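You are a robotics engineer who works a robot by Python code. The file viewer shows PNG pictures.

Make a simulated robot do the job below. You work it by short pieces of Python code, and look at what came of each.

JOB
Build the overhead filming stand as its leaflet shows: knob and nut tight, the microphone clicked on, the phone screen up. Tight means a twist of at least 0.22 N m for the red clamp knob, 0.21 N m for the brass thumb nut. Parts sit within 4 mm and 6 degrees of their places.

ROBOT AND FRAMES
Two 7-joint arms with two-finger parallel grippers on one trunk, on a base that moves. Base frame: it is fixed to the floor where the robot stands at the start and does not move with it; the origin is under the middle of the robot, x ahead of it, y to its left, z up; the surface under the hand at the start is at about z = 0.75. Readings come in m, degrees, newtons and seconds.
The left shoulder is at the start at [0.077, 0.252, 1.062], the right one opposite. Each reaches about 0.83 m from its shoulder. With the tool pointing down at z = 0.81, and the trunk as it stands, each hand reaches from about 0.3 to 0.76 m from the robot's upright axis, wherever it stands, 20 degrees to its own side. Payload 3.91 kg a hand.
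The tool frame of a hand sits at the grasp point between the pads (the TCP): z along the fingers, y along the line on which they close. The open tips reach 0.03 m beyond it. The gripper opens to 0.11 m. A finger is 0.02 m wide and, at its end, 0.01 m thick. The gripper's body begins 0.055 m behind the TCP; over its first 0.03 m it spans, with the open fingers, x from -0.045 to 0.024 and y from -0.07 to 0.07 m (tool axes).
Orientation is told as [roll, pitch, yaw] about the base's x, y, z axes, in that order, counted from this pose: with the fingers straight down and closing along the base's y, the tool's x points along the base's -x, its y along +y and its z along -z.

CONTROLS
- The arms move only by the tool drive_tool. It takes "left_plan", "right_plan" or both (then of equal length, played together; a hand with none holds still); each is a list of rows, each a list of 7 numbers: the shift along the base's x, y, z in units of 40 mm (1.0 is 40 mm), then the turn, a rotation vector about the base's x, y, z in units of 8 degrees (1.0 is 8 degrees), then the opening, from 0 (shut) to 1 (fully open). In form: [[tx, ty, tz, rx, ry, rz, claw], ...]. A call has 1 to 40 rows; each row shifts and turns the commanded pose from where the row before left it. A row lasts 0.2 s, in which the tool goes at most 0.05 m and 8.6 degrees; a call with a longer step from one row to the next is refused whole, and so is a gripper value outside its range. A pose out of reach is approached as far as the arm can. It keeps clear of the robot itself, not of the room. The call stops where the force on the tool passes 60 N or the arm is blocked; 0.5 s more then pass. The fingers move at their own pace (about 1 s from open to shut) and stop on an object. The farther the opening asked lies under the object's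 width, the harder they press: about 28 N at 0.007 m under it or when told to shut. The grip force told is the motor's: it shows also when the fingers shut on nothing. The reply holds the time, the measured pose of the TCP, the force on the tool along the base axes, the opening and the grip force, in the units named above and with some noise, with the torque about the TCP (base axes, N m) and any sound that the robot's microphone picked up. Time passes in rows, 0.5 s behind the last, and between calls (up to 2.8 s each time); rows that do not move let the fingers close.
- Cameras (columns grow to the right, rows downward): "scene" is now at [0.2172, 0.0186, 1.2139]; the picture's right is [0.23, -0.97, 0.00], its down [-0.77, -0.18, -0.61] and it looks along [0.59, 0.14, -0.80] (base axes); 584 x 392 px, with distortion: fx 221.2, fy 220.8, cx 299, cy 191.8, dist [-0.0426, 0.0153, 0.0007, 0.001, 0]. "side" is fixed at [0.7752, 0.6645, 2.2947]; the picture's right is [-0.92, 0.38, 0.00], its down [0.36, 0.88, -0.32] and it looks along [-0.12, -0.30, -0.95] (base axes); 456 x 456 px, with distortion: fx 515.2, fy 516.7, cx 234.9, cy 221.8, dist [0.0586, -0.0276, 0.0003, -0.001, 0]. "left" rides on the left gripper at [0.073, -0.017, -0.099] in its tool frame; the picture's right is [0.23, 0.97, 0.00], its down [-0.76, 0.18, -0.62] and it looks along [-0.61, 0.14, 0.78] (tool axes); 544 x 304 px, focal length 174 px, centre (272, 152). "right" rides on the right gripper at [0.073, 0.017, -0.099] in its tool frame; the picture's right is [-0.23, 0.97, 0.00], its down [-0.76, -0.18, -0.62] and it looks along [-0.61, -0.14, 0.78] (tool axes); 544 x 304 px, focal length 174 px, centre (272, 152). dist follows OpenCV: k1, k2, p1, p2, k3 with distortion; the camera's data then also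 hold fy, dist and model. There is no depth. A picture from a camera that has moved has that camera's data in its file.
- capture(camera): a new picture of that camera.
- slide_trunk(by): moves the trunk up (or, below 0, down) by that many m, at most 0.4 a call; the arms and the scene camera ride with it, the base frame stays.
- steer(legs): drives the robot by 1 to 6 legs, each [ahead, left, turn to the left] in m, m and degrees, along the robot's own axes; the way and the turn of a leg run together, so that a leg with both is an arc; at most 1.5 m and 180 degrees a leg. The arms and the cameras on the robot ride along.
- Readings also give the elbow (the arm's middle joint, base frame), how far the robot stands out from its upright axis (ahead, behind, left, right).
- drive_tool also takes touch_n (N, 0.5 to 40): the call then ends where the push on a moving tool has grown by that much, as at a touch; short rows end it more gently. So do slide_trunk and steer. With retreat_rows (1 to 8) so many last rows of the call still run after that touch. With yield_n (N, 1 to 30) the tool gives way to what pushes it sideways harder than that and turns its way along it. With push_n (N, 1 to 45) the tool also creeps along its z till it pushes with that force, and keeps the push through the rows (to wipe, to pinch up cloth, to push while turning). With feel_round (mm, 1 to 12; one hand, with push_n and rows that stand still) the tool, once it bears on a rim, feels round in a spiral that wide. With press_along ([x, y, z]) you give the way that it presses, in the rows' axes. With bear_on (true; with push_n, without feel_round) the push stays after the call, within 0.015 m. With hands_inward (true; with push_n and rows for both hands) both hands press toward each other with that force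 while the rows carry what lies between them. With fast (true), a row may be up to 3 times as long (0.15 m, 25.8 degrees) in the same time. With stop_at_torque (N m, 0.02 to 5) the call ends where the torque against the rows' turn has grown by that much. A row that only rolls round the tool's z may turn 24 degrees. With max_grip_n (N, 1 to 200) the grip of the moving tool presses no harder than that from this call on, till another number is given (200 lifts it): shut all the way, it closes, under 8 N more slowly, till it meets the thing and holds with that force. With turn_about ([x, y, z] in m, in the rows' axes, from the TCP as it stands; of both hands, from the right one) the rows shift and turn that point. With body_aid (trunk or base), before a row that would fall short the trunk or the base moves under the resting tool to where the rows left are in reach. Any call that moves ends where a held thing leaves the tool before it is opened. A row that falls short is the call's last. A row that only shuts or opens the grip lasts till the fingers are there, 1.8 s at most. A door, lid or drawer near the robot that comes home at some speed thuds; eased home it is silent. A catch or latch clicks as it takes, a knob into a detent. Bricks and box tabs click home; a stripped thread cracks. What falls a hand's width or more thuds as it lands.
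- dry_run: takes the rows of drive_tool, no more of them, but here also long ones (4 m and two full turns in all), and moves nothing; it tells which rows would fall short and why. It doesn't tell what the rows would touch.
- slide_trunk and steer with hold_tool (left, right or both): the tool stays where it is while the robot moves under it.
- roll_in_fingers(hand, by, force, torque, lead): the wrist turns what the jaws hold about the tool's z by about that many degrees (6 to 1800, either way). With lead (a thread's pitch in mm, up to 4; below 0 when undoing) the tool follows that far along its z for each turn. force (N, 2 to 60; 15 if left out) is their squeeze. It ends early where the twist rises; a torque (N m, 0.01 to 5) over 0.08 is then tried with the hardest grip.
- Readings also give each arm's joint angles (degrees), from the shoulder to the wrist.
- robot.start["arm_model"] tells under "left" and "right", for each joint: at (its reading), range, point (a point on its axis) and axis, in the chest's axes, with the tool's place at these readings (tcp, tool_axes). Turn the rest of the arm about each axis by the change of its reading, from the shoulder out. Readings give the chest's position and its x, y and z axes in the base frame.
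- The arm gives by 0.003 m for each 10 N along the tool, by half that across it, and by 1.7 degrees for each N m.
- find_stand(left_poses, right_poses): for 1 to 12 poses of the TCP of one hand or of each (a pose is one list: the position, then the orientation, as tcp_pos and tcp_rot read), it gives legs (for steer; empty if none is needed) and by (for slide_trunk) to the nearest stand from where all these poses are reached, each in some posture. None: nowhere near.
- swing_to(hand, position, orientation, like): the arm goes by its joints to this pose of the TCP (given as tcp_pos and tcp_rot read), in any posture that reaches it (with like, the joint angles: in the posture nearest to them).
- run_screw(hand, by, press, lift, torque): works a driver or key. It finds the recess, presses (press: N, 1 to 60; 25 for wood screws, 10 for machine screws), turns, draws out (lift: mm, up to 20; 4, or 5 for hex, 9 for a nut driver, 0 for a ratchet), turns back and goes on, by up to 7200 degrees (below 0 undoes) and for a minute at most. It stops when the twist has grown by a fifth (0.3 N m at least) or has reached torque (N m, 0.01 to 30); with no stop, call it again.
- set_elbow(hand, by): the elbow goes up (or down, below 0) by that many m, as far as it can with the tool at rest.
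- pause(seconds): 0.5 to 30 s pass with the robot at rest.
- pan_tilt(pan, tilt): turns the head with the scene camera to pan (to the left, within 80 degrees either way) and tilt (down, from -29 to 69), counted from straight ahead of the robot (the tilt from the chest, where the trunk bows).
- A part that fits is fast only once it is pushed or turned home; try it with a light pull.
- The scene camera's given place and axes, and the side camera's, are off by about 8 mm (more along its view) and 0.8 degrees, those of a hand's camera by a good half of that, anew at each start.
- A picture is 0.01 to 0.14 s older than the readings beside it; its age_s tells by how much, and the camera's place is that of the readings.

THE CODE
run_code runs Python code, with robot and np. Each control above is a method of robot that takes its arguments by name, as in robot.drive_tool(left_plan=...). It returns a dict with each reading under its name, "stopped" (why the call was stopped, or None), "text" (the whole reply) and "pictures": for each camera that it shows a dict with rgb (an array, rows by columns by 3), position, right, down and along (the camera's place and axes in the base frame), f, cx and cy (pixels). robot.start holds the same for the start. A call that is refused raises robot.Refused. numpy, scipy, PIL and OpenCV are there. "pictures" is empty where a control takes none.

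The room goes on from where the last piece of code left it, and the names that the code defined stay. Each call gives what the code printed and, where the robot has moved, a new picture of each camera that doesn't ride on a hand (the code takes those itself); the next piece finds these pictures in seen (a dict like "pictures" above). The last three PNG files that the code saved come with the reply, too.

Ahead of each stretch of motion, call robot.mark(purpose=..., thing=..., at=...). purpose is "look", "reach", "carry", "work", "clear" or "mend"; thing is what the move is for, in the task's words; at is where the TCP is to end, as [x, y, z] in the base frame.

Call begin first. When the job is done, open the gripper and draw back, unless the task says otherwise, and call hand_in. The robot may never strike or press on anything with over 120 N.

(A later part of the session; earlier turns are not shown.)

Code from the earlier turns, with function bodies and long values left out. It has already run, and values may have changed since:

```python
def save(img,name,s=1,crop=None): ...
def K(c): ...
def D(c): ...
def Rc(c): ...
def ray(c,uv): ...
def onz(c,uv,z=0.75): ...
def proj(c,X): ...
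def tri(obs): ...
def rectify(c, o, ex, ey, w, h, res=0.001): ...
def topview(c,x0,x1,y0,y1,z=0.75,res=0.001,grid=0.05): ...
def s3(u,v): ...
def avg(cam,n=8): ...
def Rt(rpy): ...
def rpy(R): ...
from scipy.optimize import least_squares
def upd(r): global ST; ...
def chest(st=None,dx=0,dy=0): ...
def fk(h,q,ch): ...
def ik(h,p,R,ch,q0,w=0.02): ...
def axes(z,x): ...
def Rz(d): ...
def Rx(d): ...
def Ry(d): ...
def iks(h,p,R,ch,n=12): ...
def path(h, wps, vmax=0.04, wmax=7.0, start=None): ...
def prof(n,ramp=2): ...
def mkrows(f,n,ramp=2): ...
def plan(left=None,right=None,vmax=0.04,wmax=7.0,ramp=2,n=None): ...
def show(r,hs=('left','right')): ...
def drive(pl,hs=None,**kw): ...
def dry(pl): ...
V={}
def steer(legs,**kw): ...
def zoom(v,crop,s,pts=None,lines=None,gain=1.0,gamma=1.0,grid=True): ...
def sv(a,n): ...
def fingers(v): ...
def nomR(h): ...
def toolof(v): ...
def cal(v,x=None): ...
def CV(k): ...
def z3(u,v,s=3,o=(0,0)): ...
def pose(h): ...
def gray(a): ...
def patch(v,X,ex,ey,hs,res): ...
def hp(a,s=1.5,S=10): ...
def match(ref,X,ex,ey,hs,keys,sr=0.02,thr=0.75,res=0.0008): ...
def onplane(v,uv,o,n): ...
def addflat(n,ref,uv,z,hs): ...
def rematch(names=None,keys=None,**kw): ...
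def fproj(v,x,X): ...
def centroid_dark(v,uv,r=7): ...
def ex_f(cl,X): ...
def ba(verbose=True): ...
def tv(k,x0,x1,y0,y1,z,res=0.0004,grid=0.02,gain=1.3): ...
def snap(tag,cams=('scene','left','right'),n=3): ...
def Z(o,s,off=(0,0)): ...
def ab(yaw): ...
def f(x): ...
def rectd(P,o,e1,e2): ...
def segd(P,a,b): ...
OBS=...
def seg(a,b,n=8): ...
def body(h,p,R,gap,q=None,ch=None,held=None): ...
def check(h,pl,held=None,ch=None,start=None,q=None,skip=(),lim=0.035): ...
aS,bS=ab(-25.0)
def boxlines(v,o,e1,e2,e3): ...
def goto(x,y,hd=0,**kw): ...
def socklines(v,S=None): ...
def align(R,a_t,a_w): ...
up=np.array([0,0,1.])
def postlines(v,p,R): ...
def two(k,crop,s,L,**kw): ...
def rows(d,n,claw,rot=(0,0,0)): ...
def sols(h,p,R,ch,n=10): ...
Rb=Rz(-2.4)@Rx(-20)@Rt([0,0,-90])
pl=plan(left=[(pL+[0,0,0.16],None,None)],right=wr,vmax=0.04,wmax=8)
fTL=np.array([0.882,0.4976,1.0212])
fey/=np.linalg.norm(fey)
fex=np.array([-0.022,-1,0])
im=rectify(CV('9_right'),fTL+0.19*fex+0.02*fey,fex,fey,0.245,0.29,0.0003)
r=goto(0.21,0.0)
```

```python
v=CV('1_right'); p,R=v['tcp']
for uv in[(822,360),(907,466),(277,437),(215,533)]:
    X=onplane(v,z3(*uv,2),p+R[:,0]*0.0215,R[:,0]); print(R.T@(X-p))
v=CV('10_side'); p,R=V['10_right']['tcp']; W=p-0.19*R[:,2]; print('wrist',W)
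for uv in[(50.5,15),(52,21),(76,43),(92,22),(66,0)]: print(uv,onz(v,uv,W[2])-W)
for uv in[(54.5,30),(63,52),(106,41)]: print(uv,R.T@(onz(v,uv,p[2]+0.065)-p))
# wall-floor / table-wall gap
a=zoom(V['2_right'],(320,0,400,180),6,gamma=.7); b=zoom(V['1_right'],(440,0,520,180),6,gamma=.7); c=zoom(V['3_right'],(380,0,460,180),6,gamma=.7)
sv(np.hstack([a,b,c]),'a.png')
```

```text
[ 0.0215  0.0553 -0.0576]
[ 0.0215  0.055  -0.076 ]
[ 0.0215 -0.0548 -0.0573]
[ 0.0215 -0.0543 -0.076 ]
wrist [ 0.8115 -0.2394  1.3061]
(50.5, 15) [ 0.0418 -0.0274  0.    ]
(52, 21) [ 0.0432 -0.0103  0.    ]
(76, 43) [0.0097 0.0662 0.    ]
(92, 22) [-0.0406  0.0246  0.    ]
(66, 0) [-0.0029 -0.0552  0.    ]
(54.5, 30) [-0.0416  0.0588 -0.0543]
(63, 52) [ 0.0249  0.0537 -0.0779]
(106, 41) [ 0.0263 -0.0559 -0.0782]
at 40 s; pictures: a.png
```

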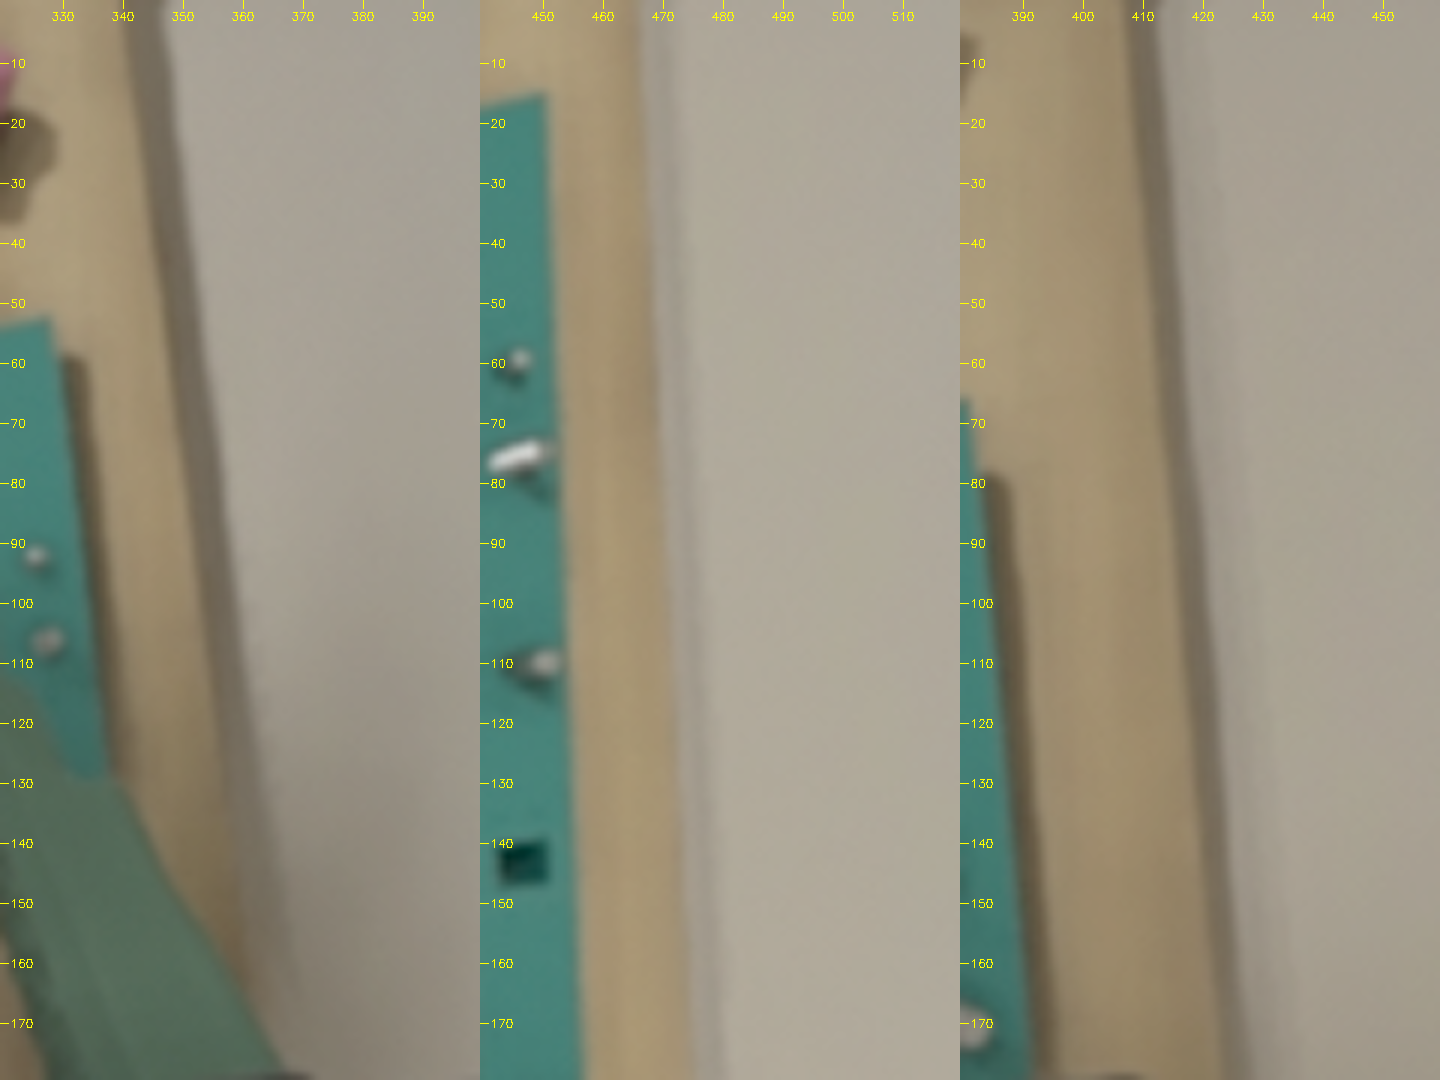

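```python
OBS['wall']=lambda P:0.954+0.025*P[:,1]-P[:,0]+0.012
Gb=np.array([0.8718,-0.355,0.783])
pl=plan(right=[([0.86,-0.325,0.92],Rb,0.5),(Gb-0.04*Rb[:,2],Rb,0.5)],vmax=0.04); dry(pl); check('right',pl)
r=drive(pl)
snap('11',('right',)); p,R=V['11_right']['tcp']; print(p,rpy(R))
sv(np.vstack([tv('11_right',0.82,0.93,-0.52,-0.28,0.766,0.0002)]),'a.png')
```

```text
{'right_plan': 10} every row is in reach
right ikerr 0.0 q end [ 126.   28. -113.   57.  -92.   84.  -59.] elbow [ 0.59 -0.38  1.07] near {('fore', 'wall'): (0.009, 9), ('body', 'wall'): (0.014, 9), ('wrist', 'wall'): (0.026, 9)}
t 41.9 stopped: None base [0.2113, 0.0067, -0.3] trunk [-0.326, 0.189]
  right [0.8729, -0.3414, 0.8196] [-0.2, -20.2, -92.5] F [-0.1, 0.0, 0.4] T [0.04, 0.01, -0.02] gap 0.0553 0.0 q [124.2, 28.1, -109.1, 56.0, -95.7, 86.5, -58.9] el [0.5936, -0.3821, 1.0635]
  + right joints allow a turn about the tool's z of : [230.0, -110.0]
[ 0.8732 -0.3412  0.821 ] [ -0.1911 -20.0952 -92.5913]
at 42 s; pictures: scene, side, a.png
```

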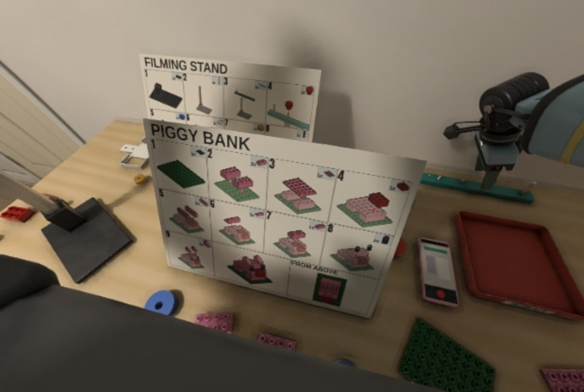

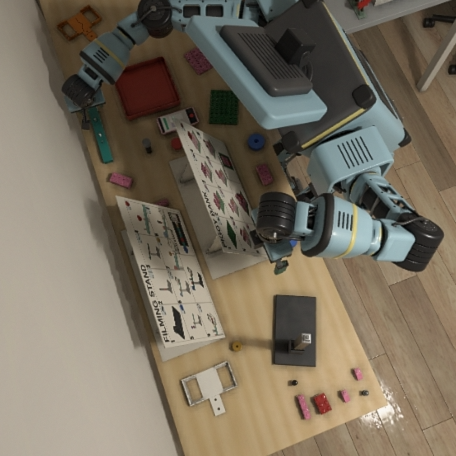

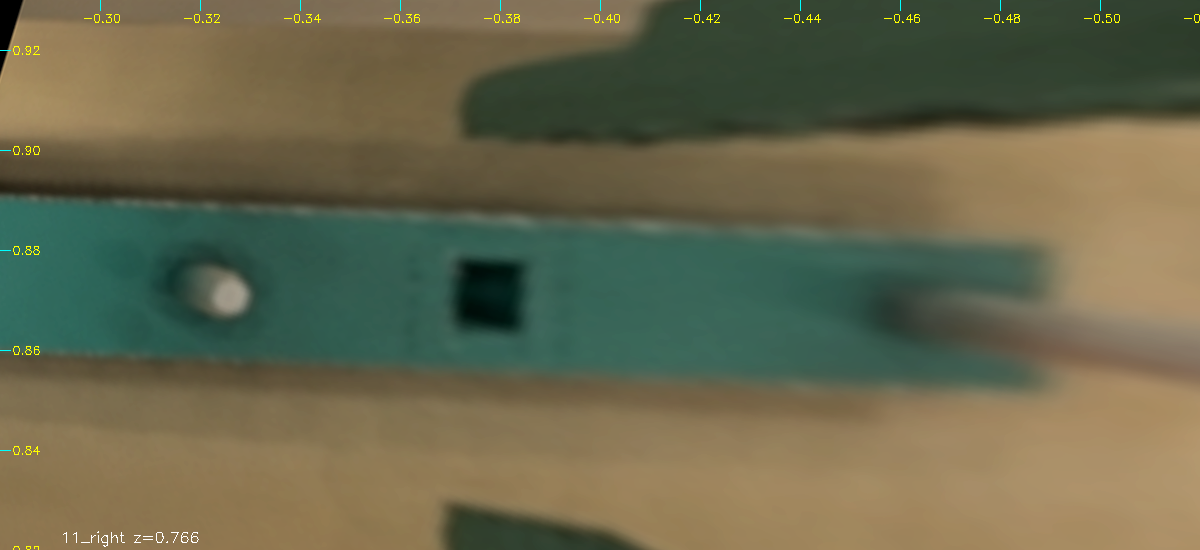

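```python
pl=plan(right=[(Gb,Rb,0.5)],vmax=0.02,ramp=1)
pl['right_plan']+=[[0,0,0,0,0,0,0.0]]
r=drive(pl)
snap('12',('right',)); p,R=V['12_right']['tcp']; print(p,rpy(R))
sv(np.vstack([tv('12_right',0.82,0.93,-0.52,-0.28,0.766,0.0002)]),'a.png')
```

```text
t 43.7 stopped: None base [0.2113, 0.0066, -0.3] trunk [-0.326, 0.189]
  right [0.87, -0.3552, 0.7813] [0.3, -20.0, -92.3] F [0.9, -0.9, 0.4] T [0.02, -0.02, -0.02] gap 0.0297 27.5 q [120.6, 29.0, -109.6, 55.1, -97.3, 82.0, -59.5] el [0.5899, -0.3855, 1.0495]
  + right joints allow a turn about the tool's z of : [230.0, -110.0]
[ 0.8708 -0.3559  0.7816] [  0.4021 -20.0471 -92.3153]
at 44 s; pictures: scene, side, a.png
```

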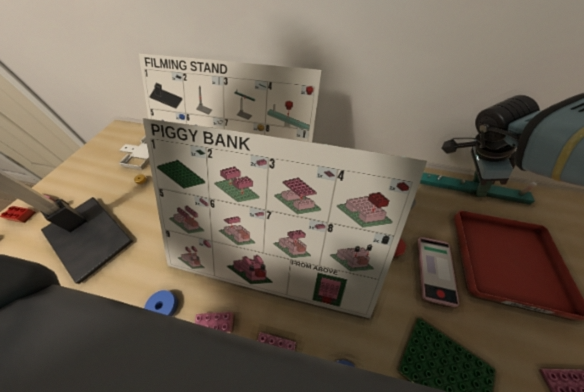

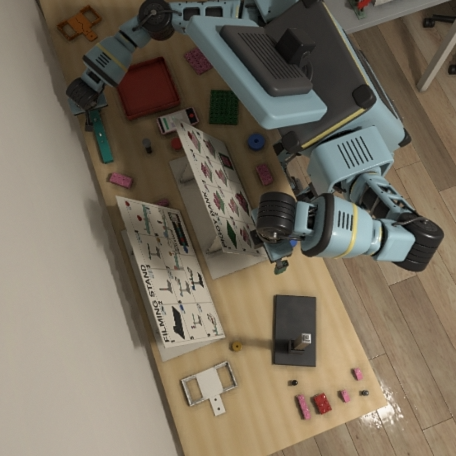

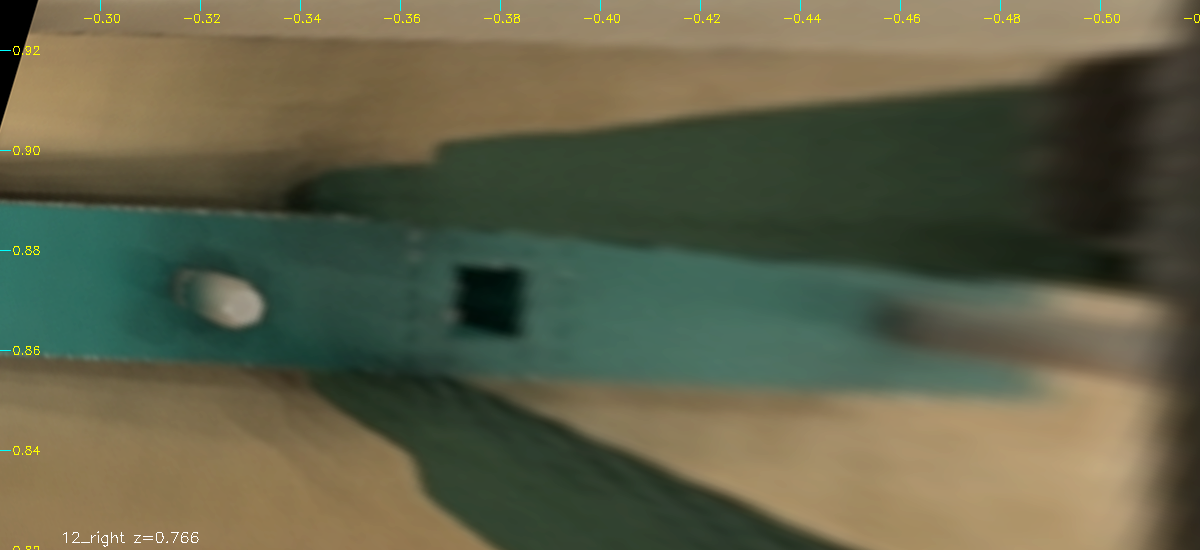

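```python
p12,R12=V['12_right']['tcp']
hole_t=R12.T@(np.array([0.8698,-0.378,0.750])-p12); bup_t=R12.T@up; bfw_t=R12.T@np.array([np.sin(np.radians(2.35)),np.cos(np.radians(2.35)),0]); print(hole_t,bup_t,bfw_t)
heldboom=(np.vstack([seg(hole_t-0.112*bfw_t+.008*bup_t,hole_t+0.214*bfw_t+.008*bup_t,14),[hole_t-0.082*bfw_t+.06*bup_t]]),0.012)
pl=plan(right=[([0.862,-0.355,0.88],R12,0),([0.80,-0.33,1.05],Rz(25)@R12,0),([0.76,-0.28,1.13],Rz(85)@R12,0)],vmax=0.035); dry(pl)
pe,Re,qe=check('right',pl,heldboom)
robot.mark(purpose='carry',thing='boom',at=[0.549,0.581,1.028])
r=drive(pl)
snap('13',('right','scene','left','side'))
sv(np.hstack([zoom(V[k],(190,0,350,200),4,gamma=.7) for k in('12_right','13_right')]),'a.png')
a=zoom(V['13_left'],(385,65,425,105),16,gamma=.8); b=zoom(V['9_scene'],(298,105,338,145),16,gamma=.8); 
sv(np.hstack([a,b]),'b.png')
```

```text
[-0.0099 -0.0003  0.0373] [-0.3428  0.0066 -0.9394] [ 0.9394  0.003  -0.3428]
{'right_plan': 19} every row is in reach
right ikerr 0.0 q end [ 154.   48.  -91.   95.  -83.   98. -126.] elbow [ 0.49 -0.48  1.19] near {('fing', 'table'): (0.012, 0), ('body', 'wall'): (0.016, 0), ('wrist', 'wall'): (0.029, 0), ('fore', 'wall'): (0.012, 0), ('held', 'table'): (0.008, 0)}
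t 47.8 stopped: None base [0.2113, 0.0067, -0.3] trunk [-0.326, 0.189]
  right [0.7593, -0.2801, 1.1309] [0.1, -20.1, -7.5] F [-0.1, 0.3, -2.2] T [-0.02, -0.06, -0.02] gap 0.0297 28.4 q [154.7, 48.1, -92.2, 95.4, -82.6, 98.0, -126.0] el [0.4912, -0.477, 1.1937]
  + right joints allow a turn about the tool's z of : [300.0, -40.0]
at 48 s; pictures: scene, side, a.png, b.png
```

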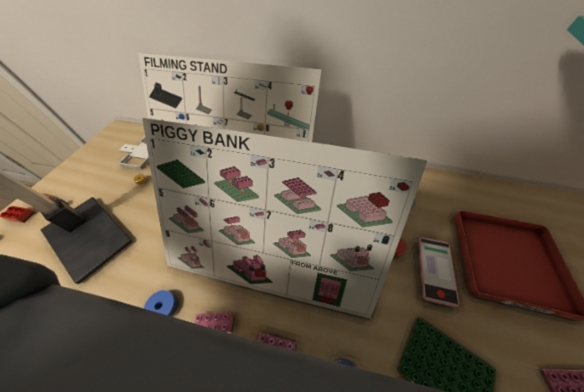

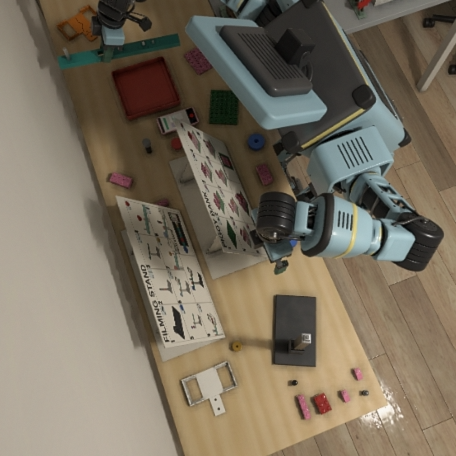

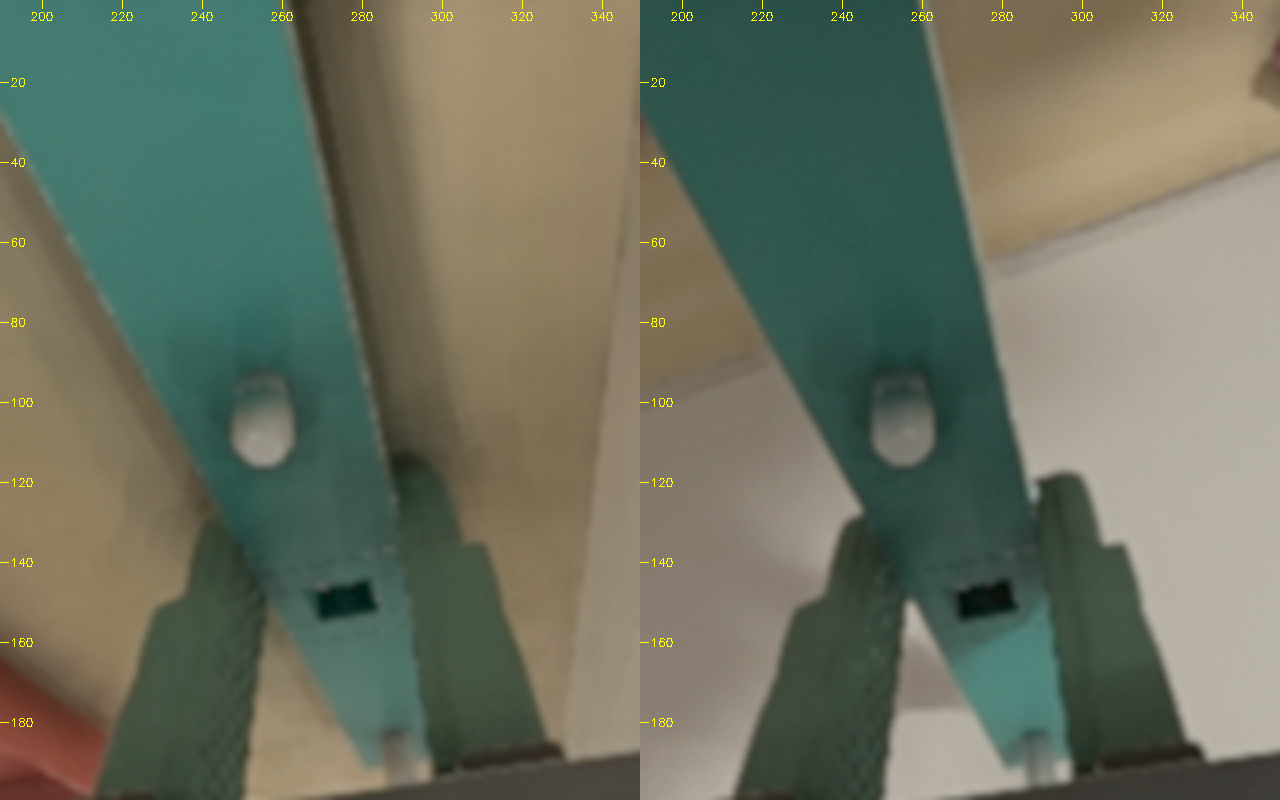

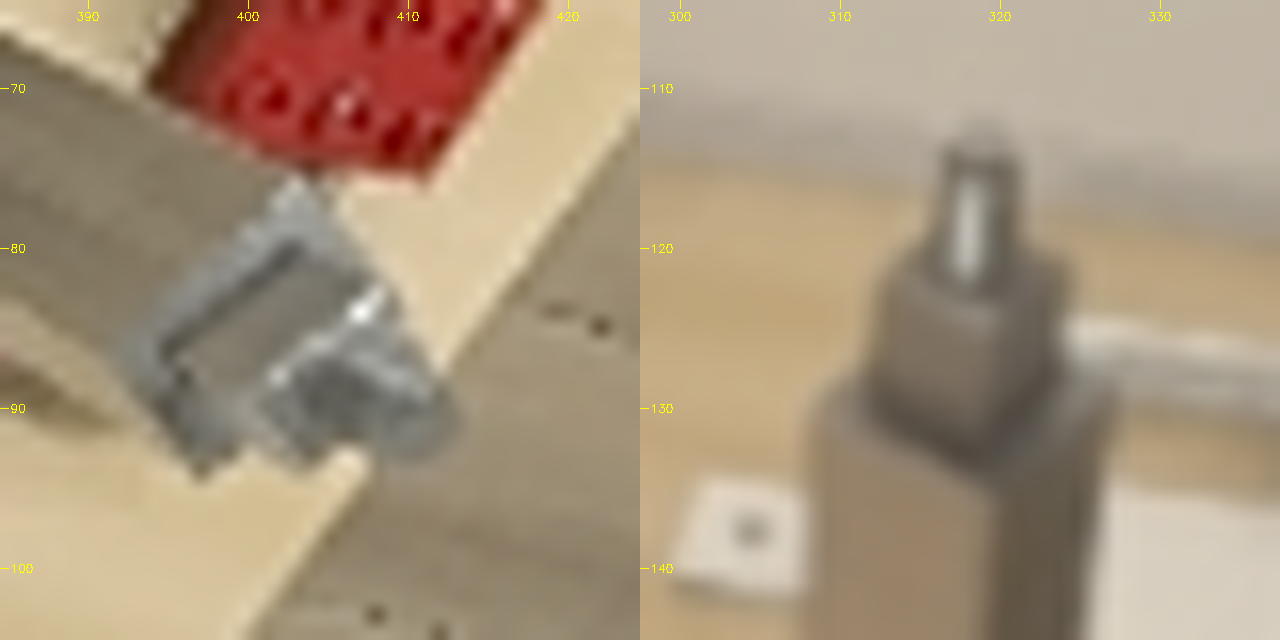

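```python
rematch(keys=['10_left','10_scene','9_scene'],sr=0.005,thr=0.8); ba(False)
print(tri([(CV('13_left'),(410.3,90.5)),(CV('9_scene'),(318.8,113.3))]))
ob=[('13_left',(1,-1),(403.3,75.3)),('13_left',(1,1),(391.8,87)),('13_left',(-1,1),(397,94.7)),('9_scene',(1,-1),(319.8,135)),('9_scene',(-1,-1),(308.2,130)),('9_scene',(1,1),(327.3,128.5))]
def f2(x):
    a,b=ab(x[3]); return np.concatenate([proj(CV(k),x[:3]+x[4]*(s[0]*a+s[1]*b))[0]-uv for k,s,uv in ob])
s=least_squares(f2,[.558,.6,.996,-25,.011]); print(s.x,s.fun.round(1)); SH=s.x[:3].copy()
Rpl=Rz(245-87.65)@R12; print(rpy(Rpl),Rpl@bfw_t,aS)
Gpl=SH-Rpl@hole_t; print(Gpl)
pe,Re=pose('right')
for B in([0.06,0.54],[0.06,0.48],[0.06,0.42],[0.02,0.48]):
    sh=np.array([B[0]-0.2113,B[1]-0.0067,0]); f_,T_=path('right',[(Gpl+[0,0,0.055],Rpl,0),(Gpl,Rpl,0)],start=(pe+sh,Re))
    check('right',{'right_plan':mkrows(f_,int(T_)+2)},heldboom,chest(dx=sh[0],dy=sh[1]),(pe+sh,Re),skip=('post',))
    f_,T_=path('right',[(Gpl+[0,0,0.055]-sh,Rpl,0),(Gpl-sh,Rpl,0)]); dry({'right_plan':mkrows(f_,int(T_)+4)})
```

```text
scene [-1.1 -0.6  0.3] [ 0.65 -0.33 -0.84] sd [0.4 0.4 0.6] [0.04 0.03 0.02]
side [-1.2  2.8  2.8] [-0.05 -0.09  0.66] sd [3.1 2.8 1.6] [0.1  0.11 0.07]
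left [-0.8  5.5  2.3] [0.18 0.23 0.24] sd [0.2 0.4 0.6] [0.05 0.05 0.03]
right [ 2.1 -2.6 -2. ] [-0.25  0.73 -0.19] sd [0.3 0.4 0.5] [0.05 0.04 0.03]
(array([0.557 , 0.6005, 1.0269]), [array([0.5, 0.4]), array([0.4, 0.6])])
[  0.5575   0.6008   0.9997 -24.9059   0.0105] [ 0.3  0.6 -0.9 -0.4  0.5 -0.3 -0.2  0.2  0.1 -0.1  0.  -0.3]
[  0.4021 -20.0471  65.0347] [-0.4226 -0.9063 -0.    ] [-0.4226 -0.9063  0.    ]
[0.5481 0.5808 1.0313]
right ikerr 0.0 q end [ 138.   15.  -84.   96.  -79.   79. -163.] elbow [0.45 0.23 1.16] near {}
{'right_plan': 15} every row is in reach
right ikerr 0.0 q end [ 138.    5.  -85.   87.  -80.   78. -162.] elbow [0.46 0.22 1.16] near {}
{'right_plan': 15} every row is in reach
right ikerr 0.0 q end [ 139.   -5.  -85.   75.  -80.   78. -163.] elbow [0.45 0.22 1.16] near {}
{'right_plan': 16} every row is in reach
right ikerr 2.1 q end [ 127.    1.  -71.   77.  -93.   90. -169.] elbow [0.43 0.25 1.1 ] near {}
{'right_plan': 15} every row is in reach
at 48 s; pictures: scene, side
```

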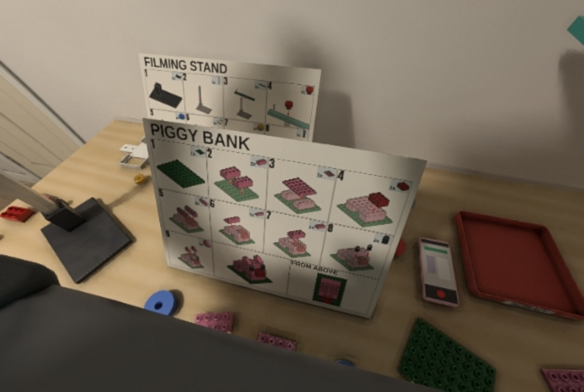

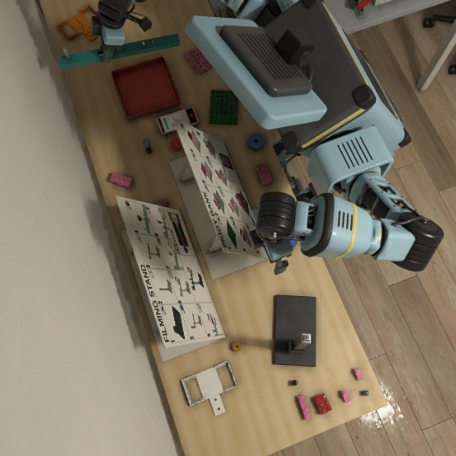

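```python
r=goto(0.06,0.49)
pl=plan(right=[(Gpl+[0.003,-0.03,0.06],Rpl,0),(Gpl+[0,0,0.036],Rpl,0)],vmax=0.035); dry(pl); check('right',pl,heldboom)
r=drive(pl)
snap('14',('right','scene','left','side'))
p,R=V['14_right']['tcp']; print(p+R@hole_t,R@bup_t,R@bfw_t)
def circ(c,r,n=24,e1=(1,0,0),e2=(0,1,0)):
    t=np.linspace(0,2*np.pi,n+1)[:,None]; return np.array(c)+r*(np.cos(t)*np.array(e1)+np.sin(t)*np.array(e2))
def boomlines(v,o,fw,u_):
    sd=np.cross(u_,fw); return boxlines(v,o+0.051*fw,fw*.163,sd*.015,u_*.016)+boxlines(v,o,fw*.007,sd*.007,u_*.016)
def toplines(v): return boxlines(v,SH,aS*.0075,bS*.0075,up*.014)+boxlines(v,SH,aS*.011,bS*.011,-up*.04)+[proj(v,circ(SH+[0,0,.0272],.004))]
def L14(k): v=CV(k); return boomlines(v,p+R@hole_t,R@bfw_t,R@bup_t)+toplines(v)
def cropat(k,X,w,h):
    u=proj(CV(k),X)[0].astype(int); H,W=V[k]['rgb'].shape[:2]; x0=int(np.clip(u[0]-w//2,0,W-w)); y0=int(np.clip(u[1]-h//2,0,H-h)); return (x0,y0,x0+w,y0+h)
sv(np.vstack([two(k,cropat(k,SH+[0,0,.03],100,62),8,L14(k),gamma=.7) for k in('14_left','14_scene','14_right')]),'a.png')
```

```text
t 52.4 stopped: None base [0.0577, 0.4933, 0.2] trunk [-0.327, 0.187]
  left [0.4243, 0.8857, 1.1893] [-0.1, 0.0, 0.2] F [-0.2, 0.9, -0.3] T [-0.02, 0.01, 0.01] gap 0.1098 0.1 q [31.3, 125.7, 32.2, 101.9, 133.4, -106.9, 29.6] el [0.1605, 1.0087, 1.2703]
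  right [0.6093, 0.2136, 1.1306] [0.1, -20.2, -6.9] F [-0.1, 0.3, -1.9] T [-0.05, -0.05, -0.01] gap 0.0297 27.9 q [154.7, 48.1, -92.2, 95.4, -82.6, 98.0, -125.8] el [0.3463, 0.015, 1.1951]
{'right_plan': 14} every row is in reach
right ikerr 0.0 q end [ 142.    8.  -83.   86.  -76.   81. -163.] elbow [0.45 0.23 1.18] near {('fing', 'post'): (0.007, 13), ('held', 'post'): (-0.002, 13)}
t 55.6 stopped: None base [0.0578, 0.4929, 0.2] trunk [-0.327, 0.187]
  right [0.547, 0.5794, 1.0689] [0.5, -20.3, 65.0] F [0.1, -0.7, -2.7] T [0.06, -0.01, -0.02] gap 0.0297 27.3 q [142.3, 8.1, -83.2, 86.6, -75.6, 80.8, -163.5] el [0.4494, 0.2258, 1.1811]
  + right joints allow a turn about the tool's z of : [350.0, -10.0]
[0.557  0.5987 1.0356] [ 0.0014 -0.0043  1.    ] [-0.4227 -0.9063 -0.0033]
at 56 s; pictures: scene, side, a.png
```

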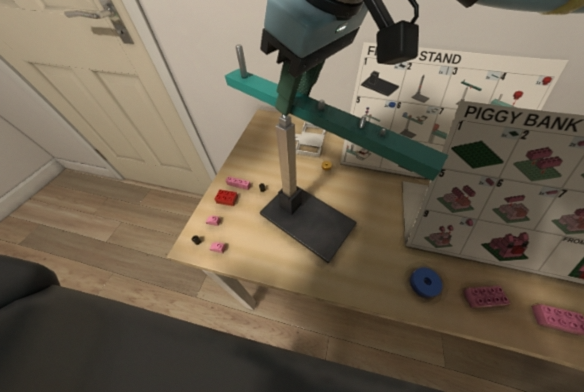

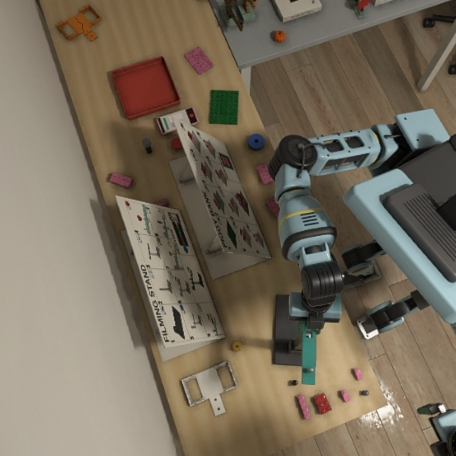

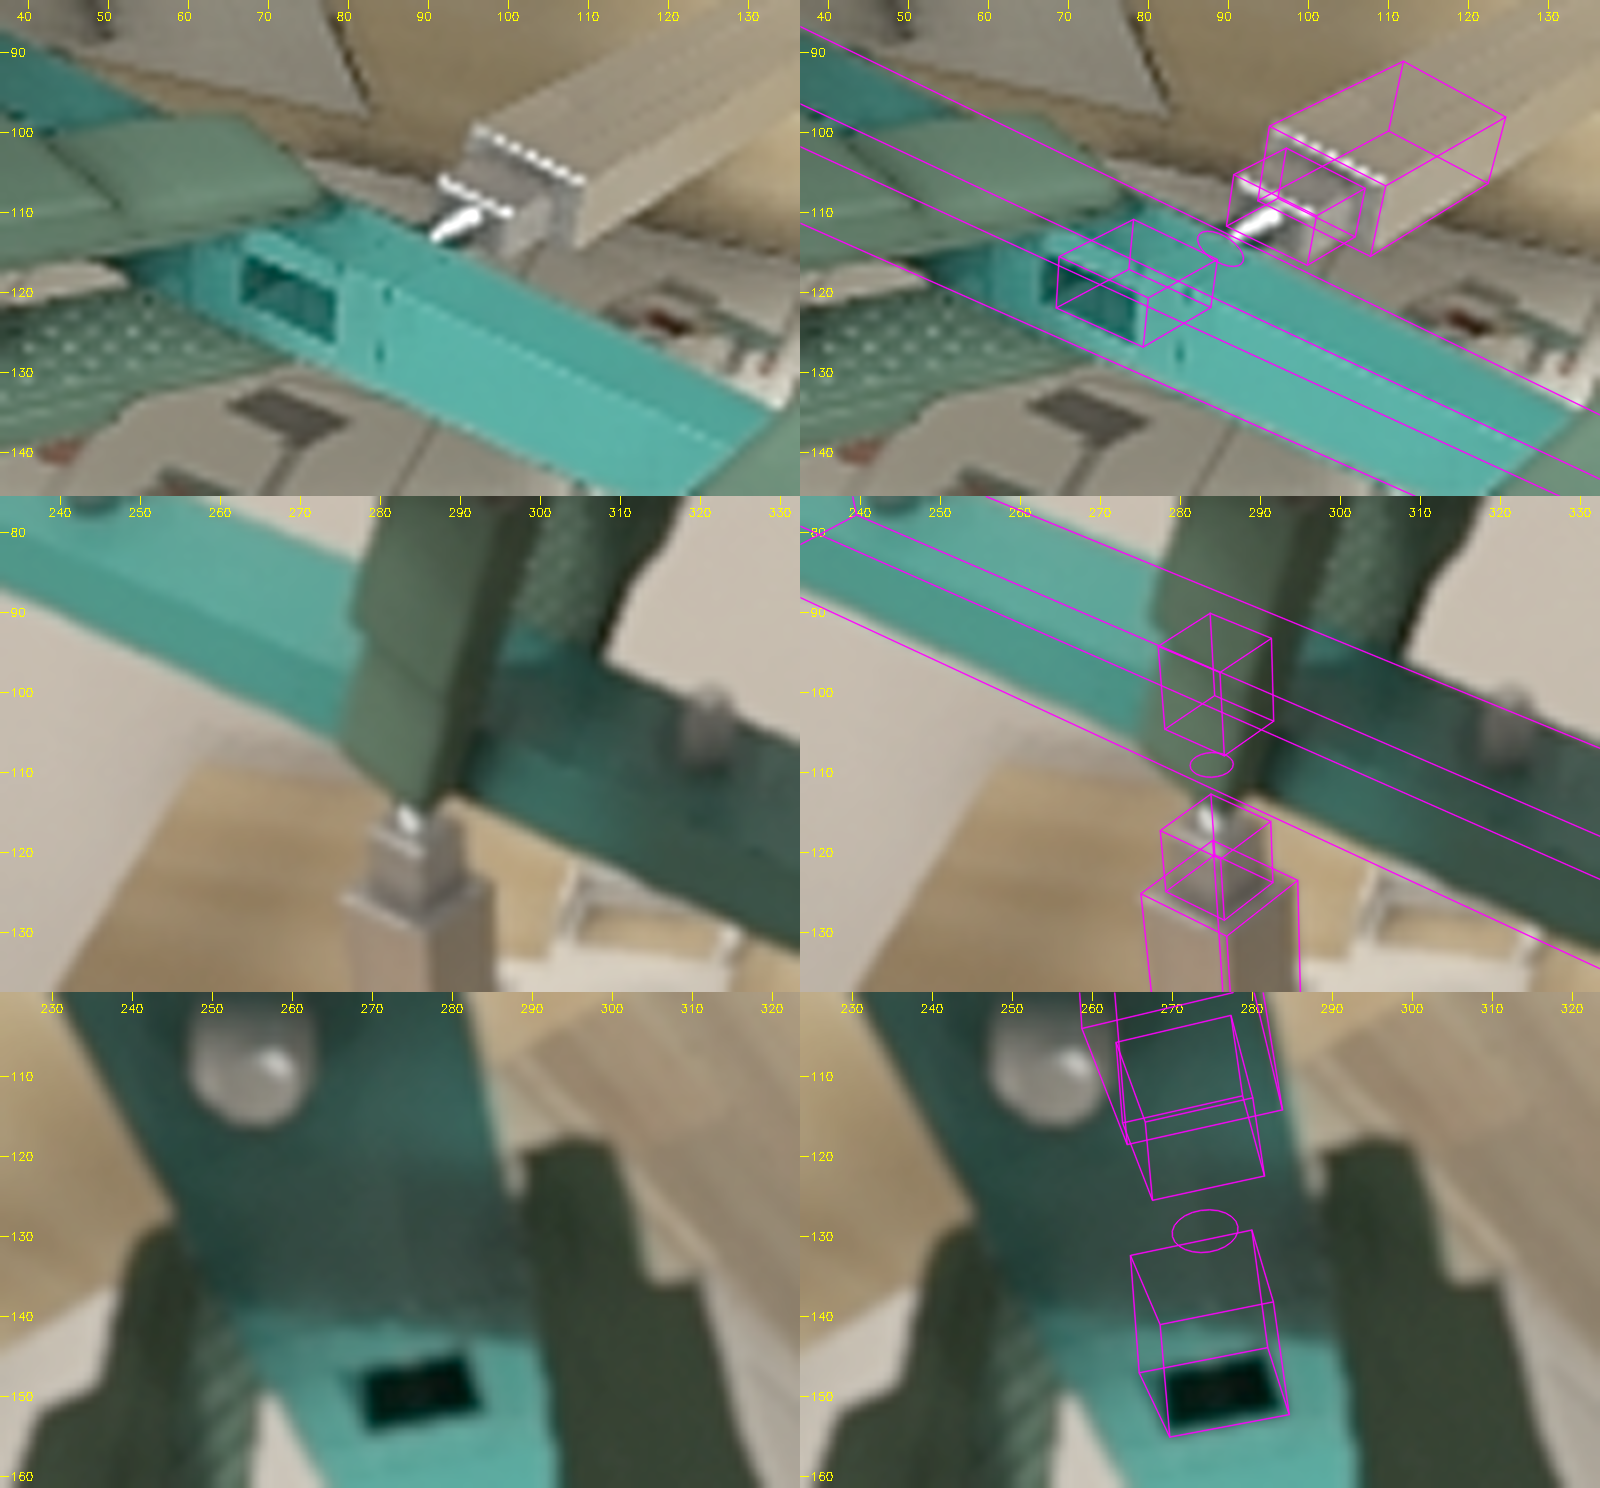

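```python
tgt=SH-0.0008*aS
pl=plan(right=[(tgt+[0,0,0.030]-Rpl@hole_t,Rpl,0)],vmax=0.004,ramp=0)
pl['right_plan']+=rows([0,0,-0.035],10,0)
r=drive(pl,touch_n=4)
p,R=pose('right'); print(p+R@hole_t,R@bup_t,R@bfw_t)
```

```text
t 58.7 stopped: stopped in row 12 (right hand): the force on the tool changed by as much as was asked; the commanded pose now lies on the row's line, as far along as the tool got base [0.0578, 0.4929, 0.2] trunk [-0.326, 0.188]
  right [0.5475, 0.5815, 1.0304] [0.1, -19.8, 65.2] F [0.2, -0.3, -2.3] T [0.05, -0.04, -0.02] gap 0.0297 27.9 q [139.2, 8.2, -85.3, 89.3, -79.0, 78.0, -161.9] el [0.4544, 0.2281, 1.1618]
  + right joints allow a turn about the tool's z of : [350.0, -10.0]
  + stopped in row 12 (right hand) : the force on the tool changed by as much as was asked; the commanded pose now lies on the row's line, as far along as the tool got
[0.5579 0.6015 0.9995] [-0.0035  0.0047  1.    ] [-0.4217 -0.9067  0.0028]
at 59 s; pictures: scene, side
```

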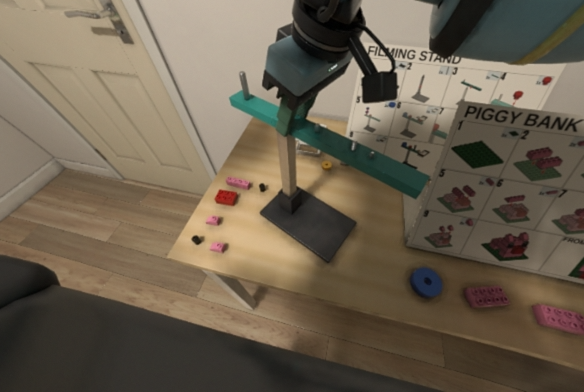

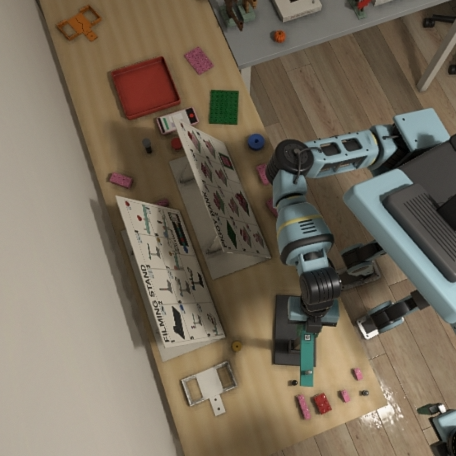

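```python
robot.mark(purpose='work',thing='boom',at=[0.548,0.581,1.03])
r=drive({'right_plan':rows([0,0,-0.003],2,0)+rows([0,0,0],2,0)})
snap('15',('right','scene','left'))
p,R=V['15_right']['tcp']; print(p+R@hole_t,R@bup_t,R@bfw_t)
sv(np.vstack([two(k,cropat(k,SH+[0,0,.015],100,55),8,L14(k),gamma=.7) for k in('15_left','15_right')]),'a.png')
```

```text
t 59.5 stopped: None base [0.0578, 0.4929, 0.2] trunk [-0.326, 0.188]
  right [0.5477, 0.5814, 1.0301] [0.1, -20.1, 65.1] F [0.0, 1.2, 4.1] T [0.11, -0.01, 0.03] gap 0.0297 27.7 q [139.1, 8.3, -85.3, 89.4, -79.2, 77.8, -161.8] el [0.4559, 0.2243, 1.1633]
  + left_mean force : [-0.18, 0.08, -0.19]
  + right_mean force : [-0.04, -0.64, 3.04]
  + right joints allow a turn about the tool's z of : [350.0, -10.0]
[0.5575 0.6024 0.9991] [-0.0035 -0.0015  1.    ] [-0.4228 -0.9062 -0.0028]
at 60 s; pictures: scene, side, a.png
```

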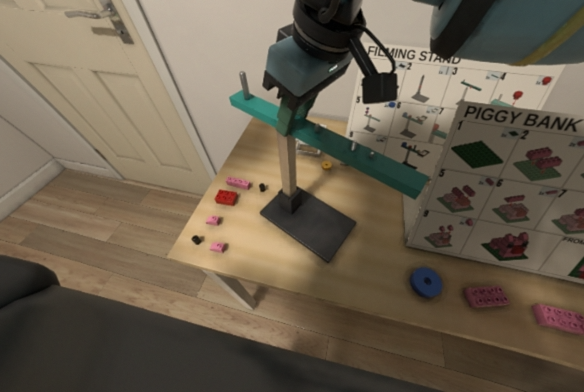

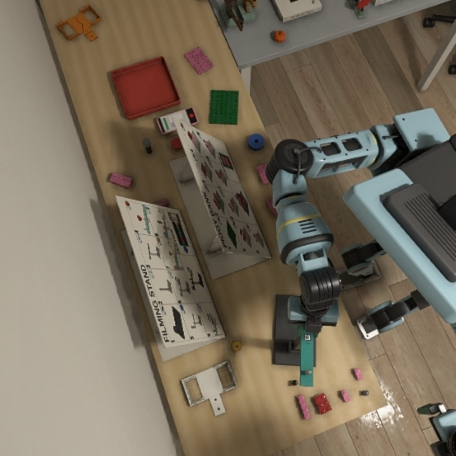

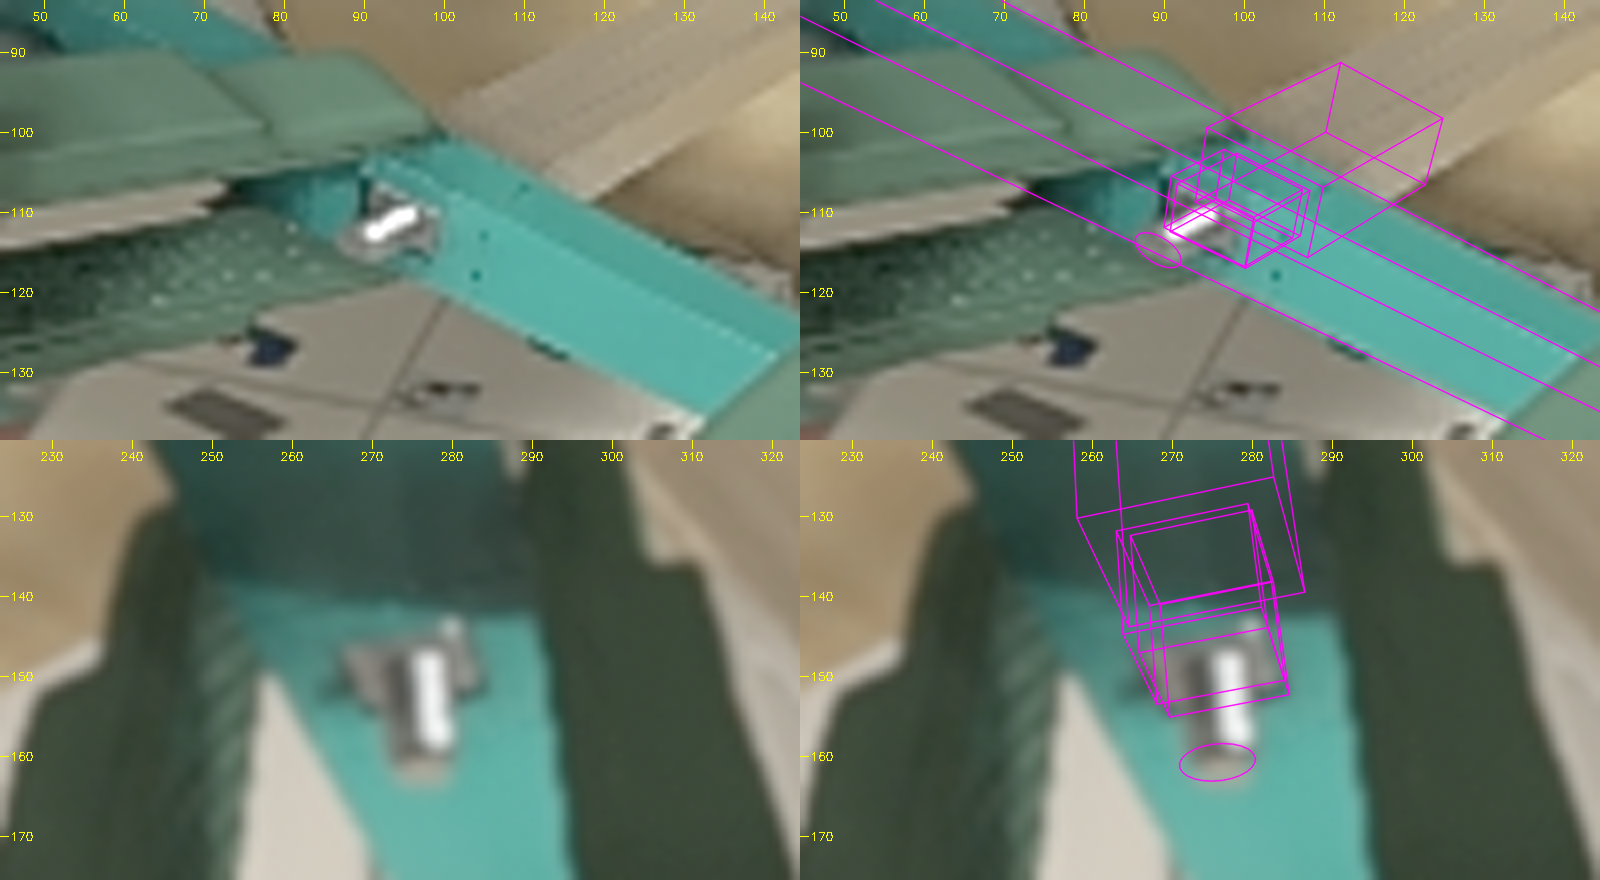

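```python
K0=np.array([0.652,-0.135,0.775])
ims=[zoom(V[k],cropat(k,K0,80,70),7,gamma=.6) for k in('4_right','3_right','2_right')]+[zoom(V[k],cropat(k,K0,40,35),14,gamma=.6) for k in('1_right','1_scene','10_side')]
sv(np.vstack([np.hstack(ims[:3]),np.hstack(ims[3:])]),'a.png')
print([cropat(k,K0,80,70) for k in('4_right','3_right','2_right')],[cropat(k,K0,40,35) for k in('1_right','1_scene','10_side')])
print('TR',tri([(CV('1_scene'),z3(1231,243)),(CV('2_scene'),z3(1277,463)),(CV('0_side'),z3(523,361)),(CV('9_right'),z3(906,543))]))
print('BR',tri([(CV('1_scene'),z3(1119,657)),(CV('2_scene'),z3(1113,931)),(CV('2_right'),z3(430,210)),(CV('3_right'),z3(162,282))]))
```

```text
[(65, 83, 145, 153), (102, 63, 182, 133), (161, 35, 241, 105)] [(281, 21, 321, 56), (371, 155, 411, 190), (156, 125, 196, 160)]
TR (array([ 0.6554, -0.0881,  1.0157]), [array([-2.2,  0.2]), array([-3.3,  0.3]), array([-1.3, -3.1]), array([-0.6, -0.7])])
BR (array([ 0.5105, -0.0923,  0.754 ]), [array([-0.6,  0.1]), array([-0.5, -1. ]), array([-0.2,  0.4]), array([-0.2,  1.2])])
at 60 s; pictures: a.png
```

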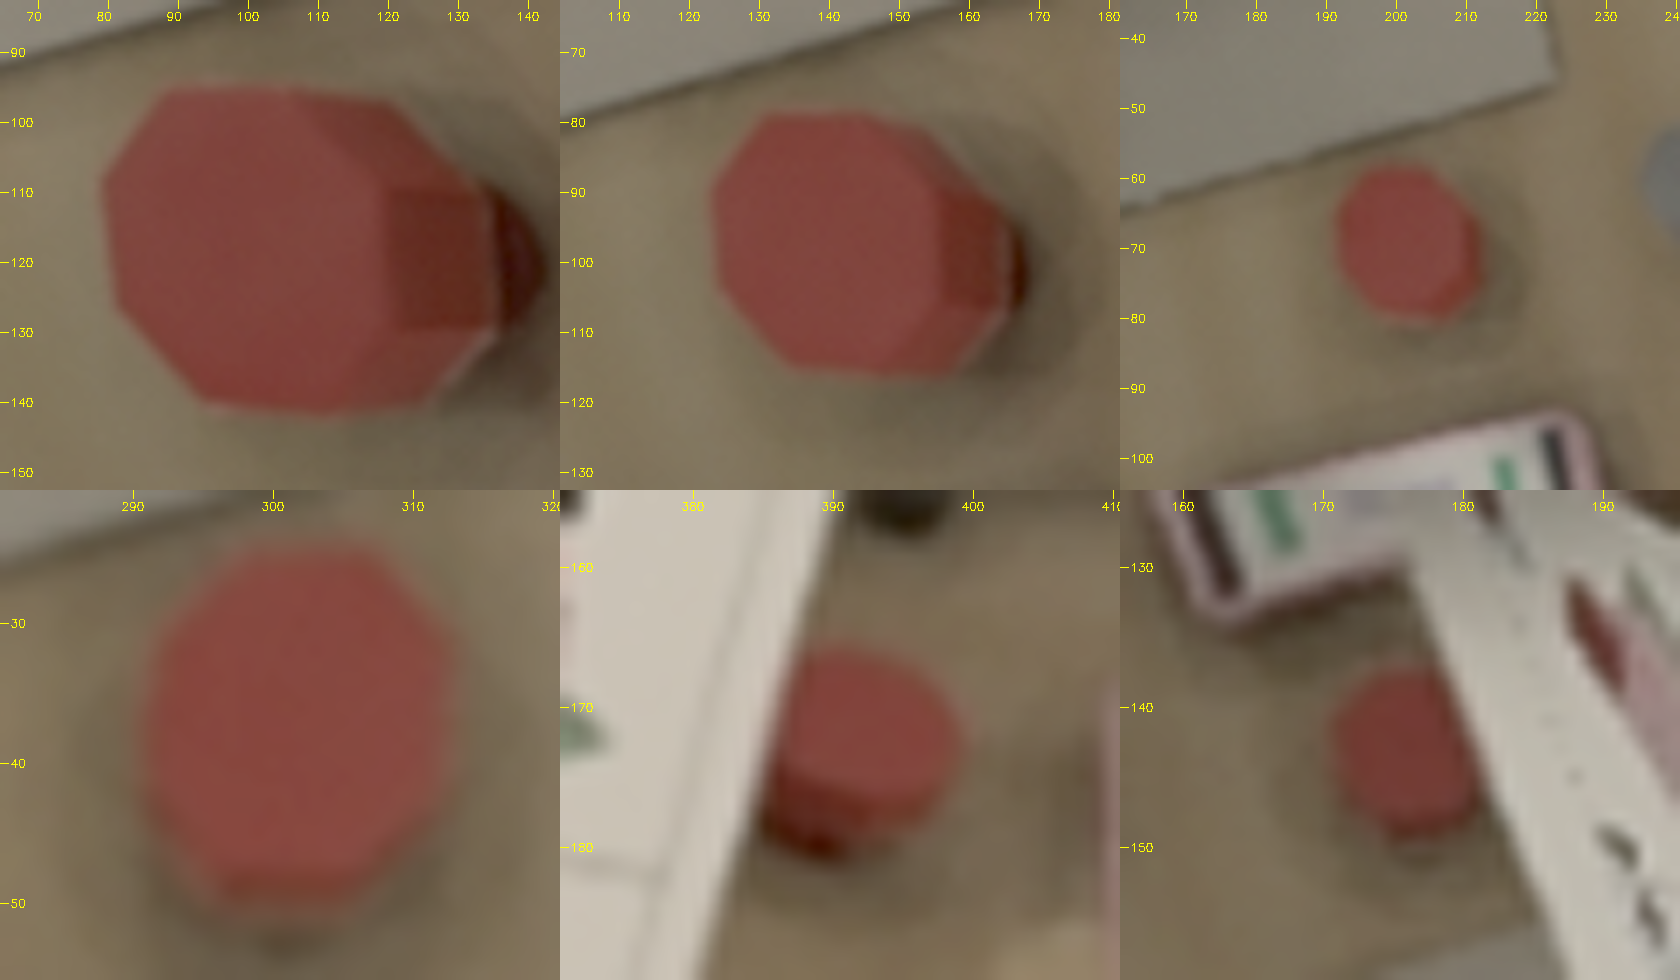

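```python
a=Z((65,83),7); b=Z((102,63),7,(560,0)); c=Z((281,21),14,(0,490))
ko={'4_right':[a(*u) for u in[(168,91),(288,88),(382,190),(397,333),(320,416),(203,402),(115,300),(102,181)]],
    '3_right':[b(*u) for u in[(770,115),(862,112),(935,190),(943,305),(880,377),(790,367),(720,285),(710,190)]],
    '1_right':[c(*u) for u in[(250,545),(385,548),(460,660),(440,785),(345,870),(215,865),(140,770),(155,640)]]}
def fk8(x):
    out=[]
    for k,U in ko.items():
        t=np.radians(x[3]+22.5+45*np.arange(8)); Q=proj(CV(k),np.c_[x[0]+x[4]*np.cos(t),x[1]+x[4]*np.sin(t),np.full(8,x[2])])
        for u in U: d=Q-u; out.append(d[np.argmin(np.linalg.norm(d,axis=1))])
    return np.concatenate(out)
best=min((least_squares(fk8,[.653,-.135,.782,t,.02]) for t in(-15,0,15)),key=lambda s:s.cost); KN=best.x; print(KN,np.abs(best.fun).mean(),'flats',2*KN[4]*np.cos(np.radians(22.5)))
v=CV('4_right')
for z in(0.762,0.766,0.77):
    print(z,[np.linalg.norm(onz(v,a(*u),z)[:2]-KN[:2]).round(4) for u in[(485,185),(498,333),(392,102),(420,403)]])
print('boss',np.linalg.norm(onz(v,a(545,265),0.75)[:2]-KN[:2]))
```

```text
[ 0.6534 -0.1353  0.7805 28.709   0.0203] 0.514187714002901 flats 0.03751199736820635
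0.762 [np.float64(0.0165), np.float64(0.017), np.float64(0.0194), np.float64(0.02)]
0.766 [np.float64(0.0199), np.float64(0.0203), np.float64(0.0197), np.float64(0.0202)]
0.77 [np.float64(0.0235), np.float64(0.0238), np.float64(0.0209), np.float64(0.0212)]
boss 0.010110911400654912
at 60 s; pictures: none, as the robot has not moved
```

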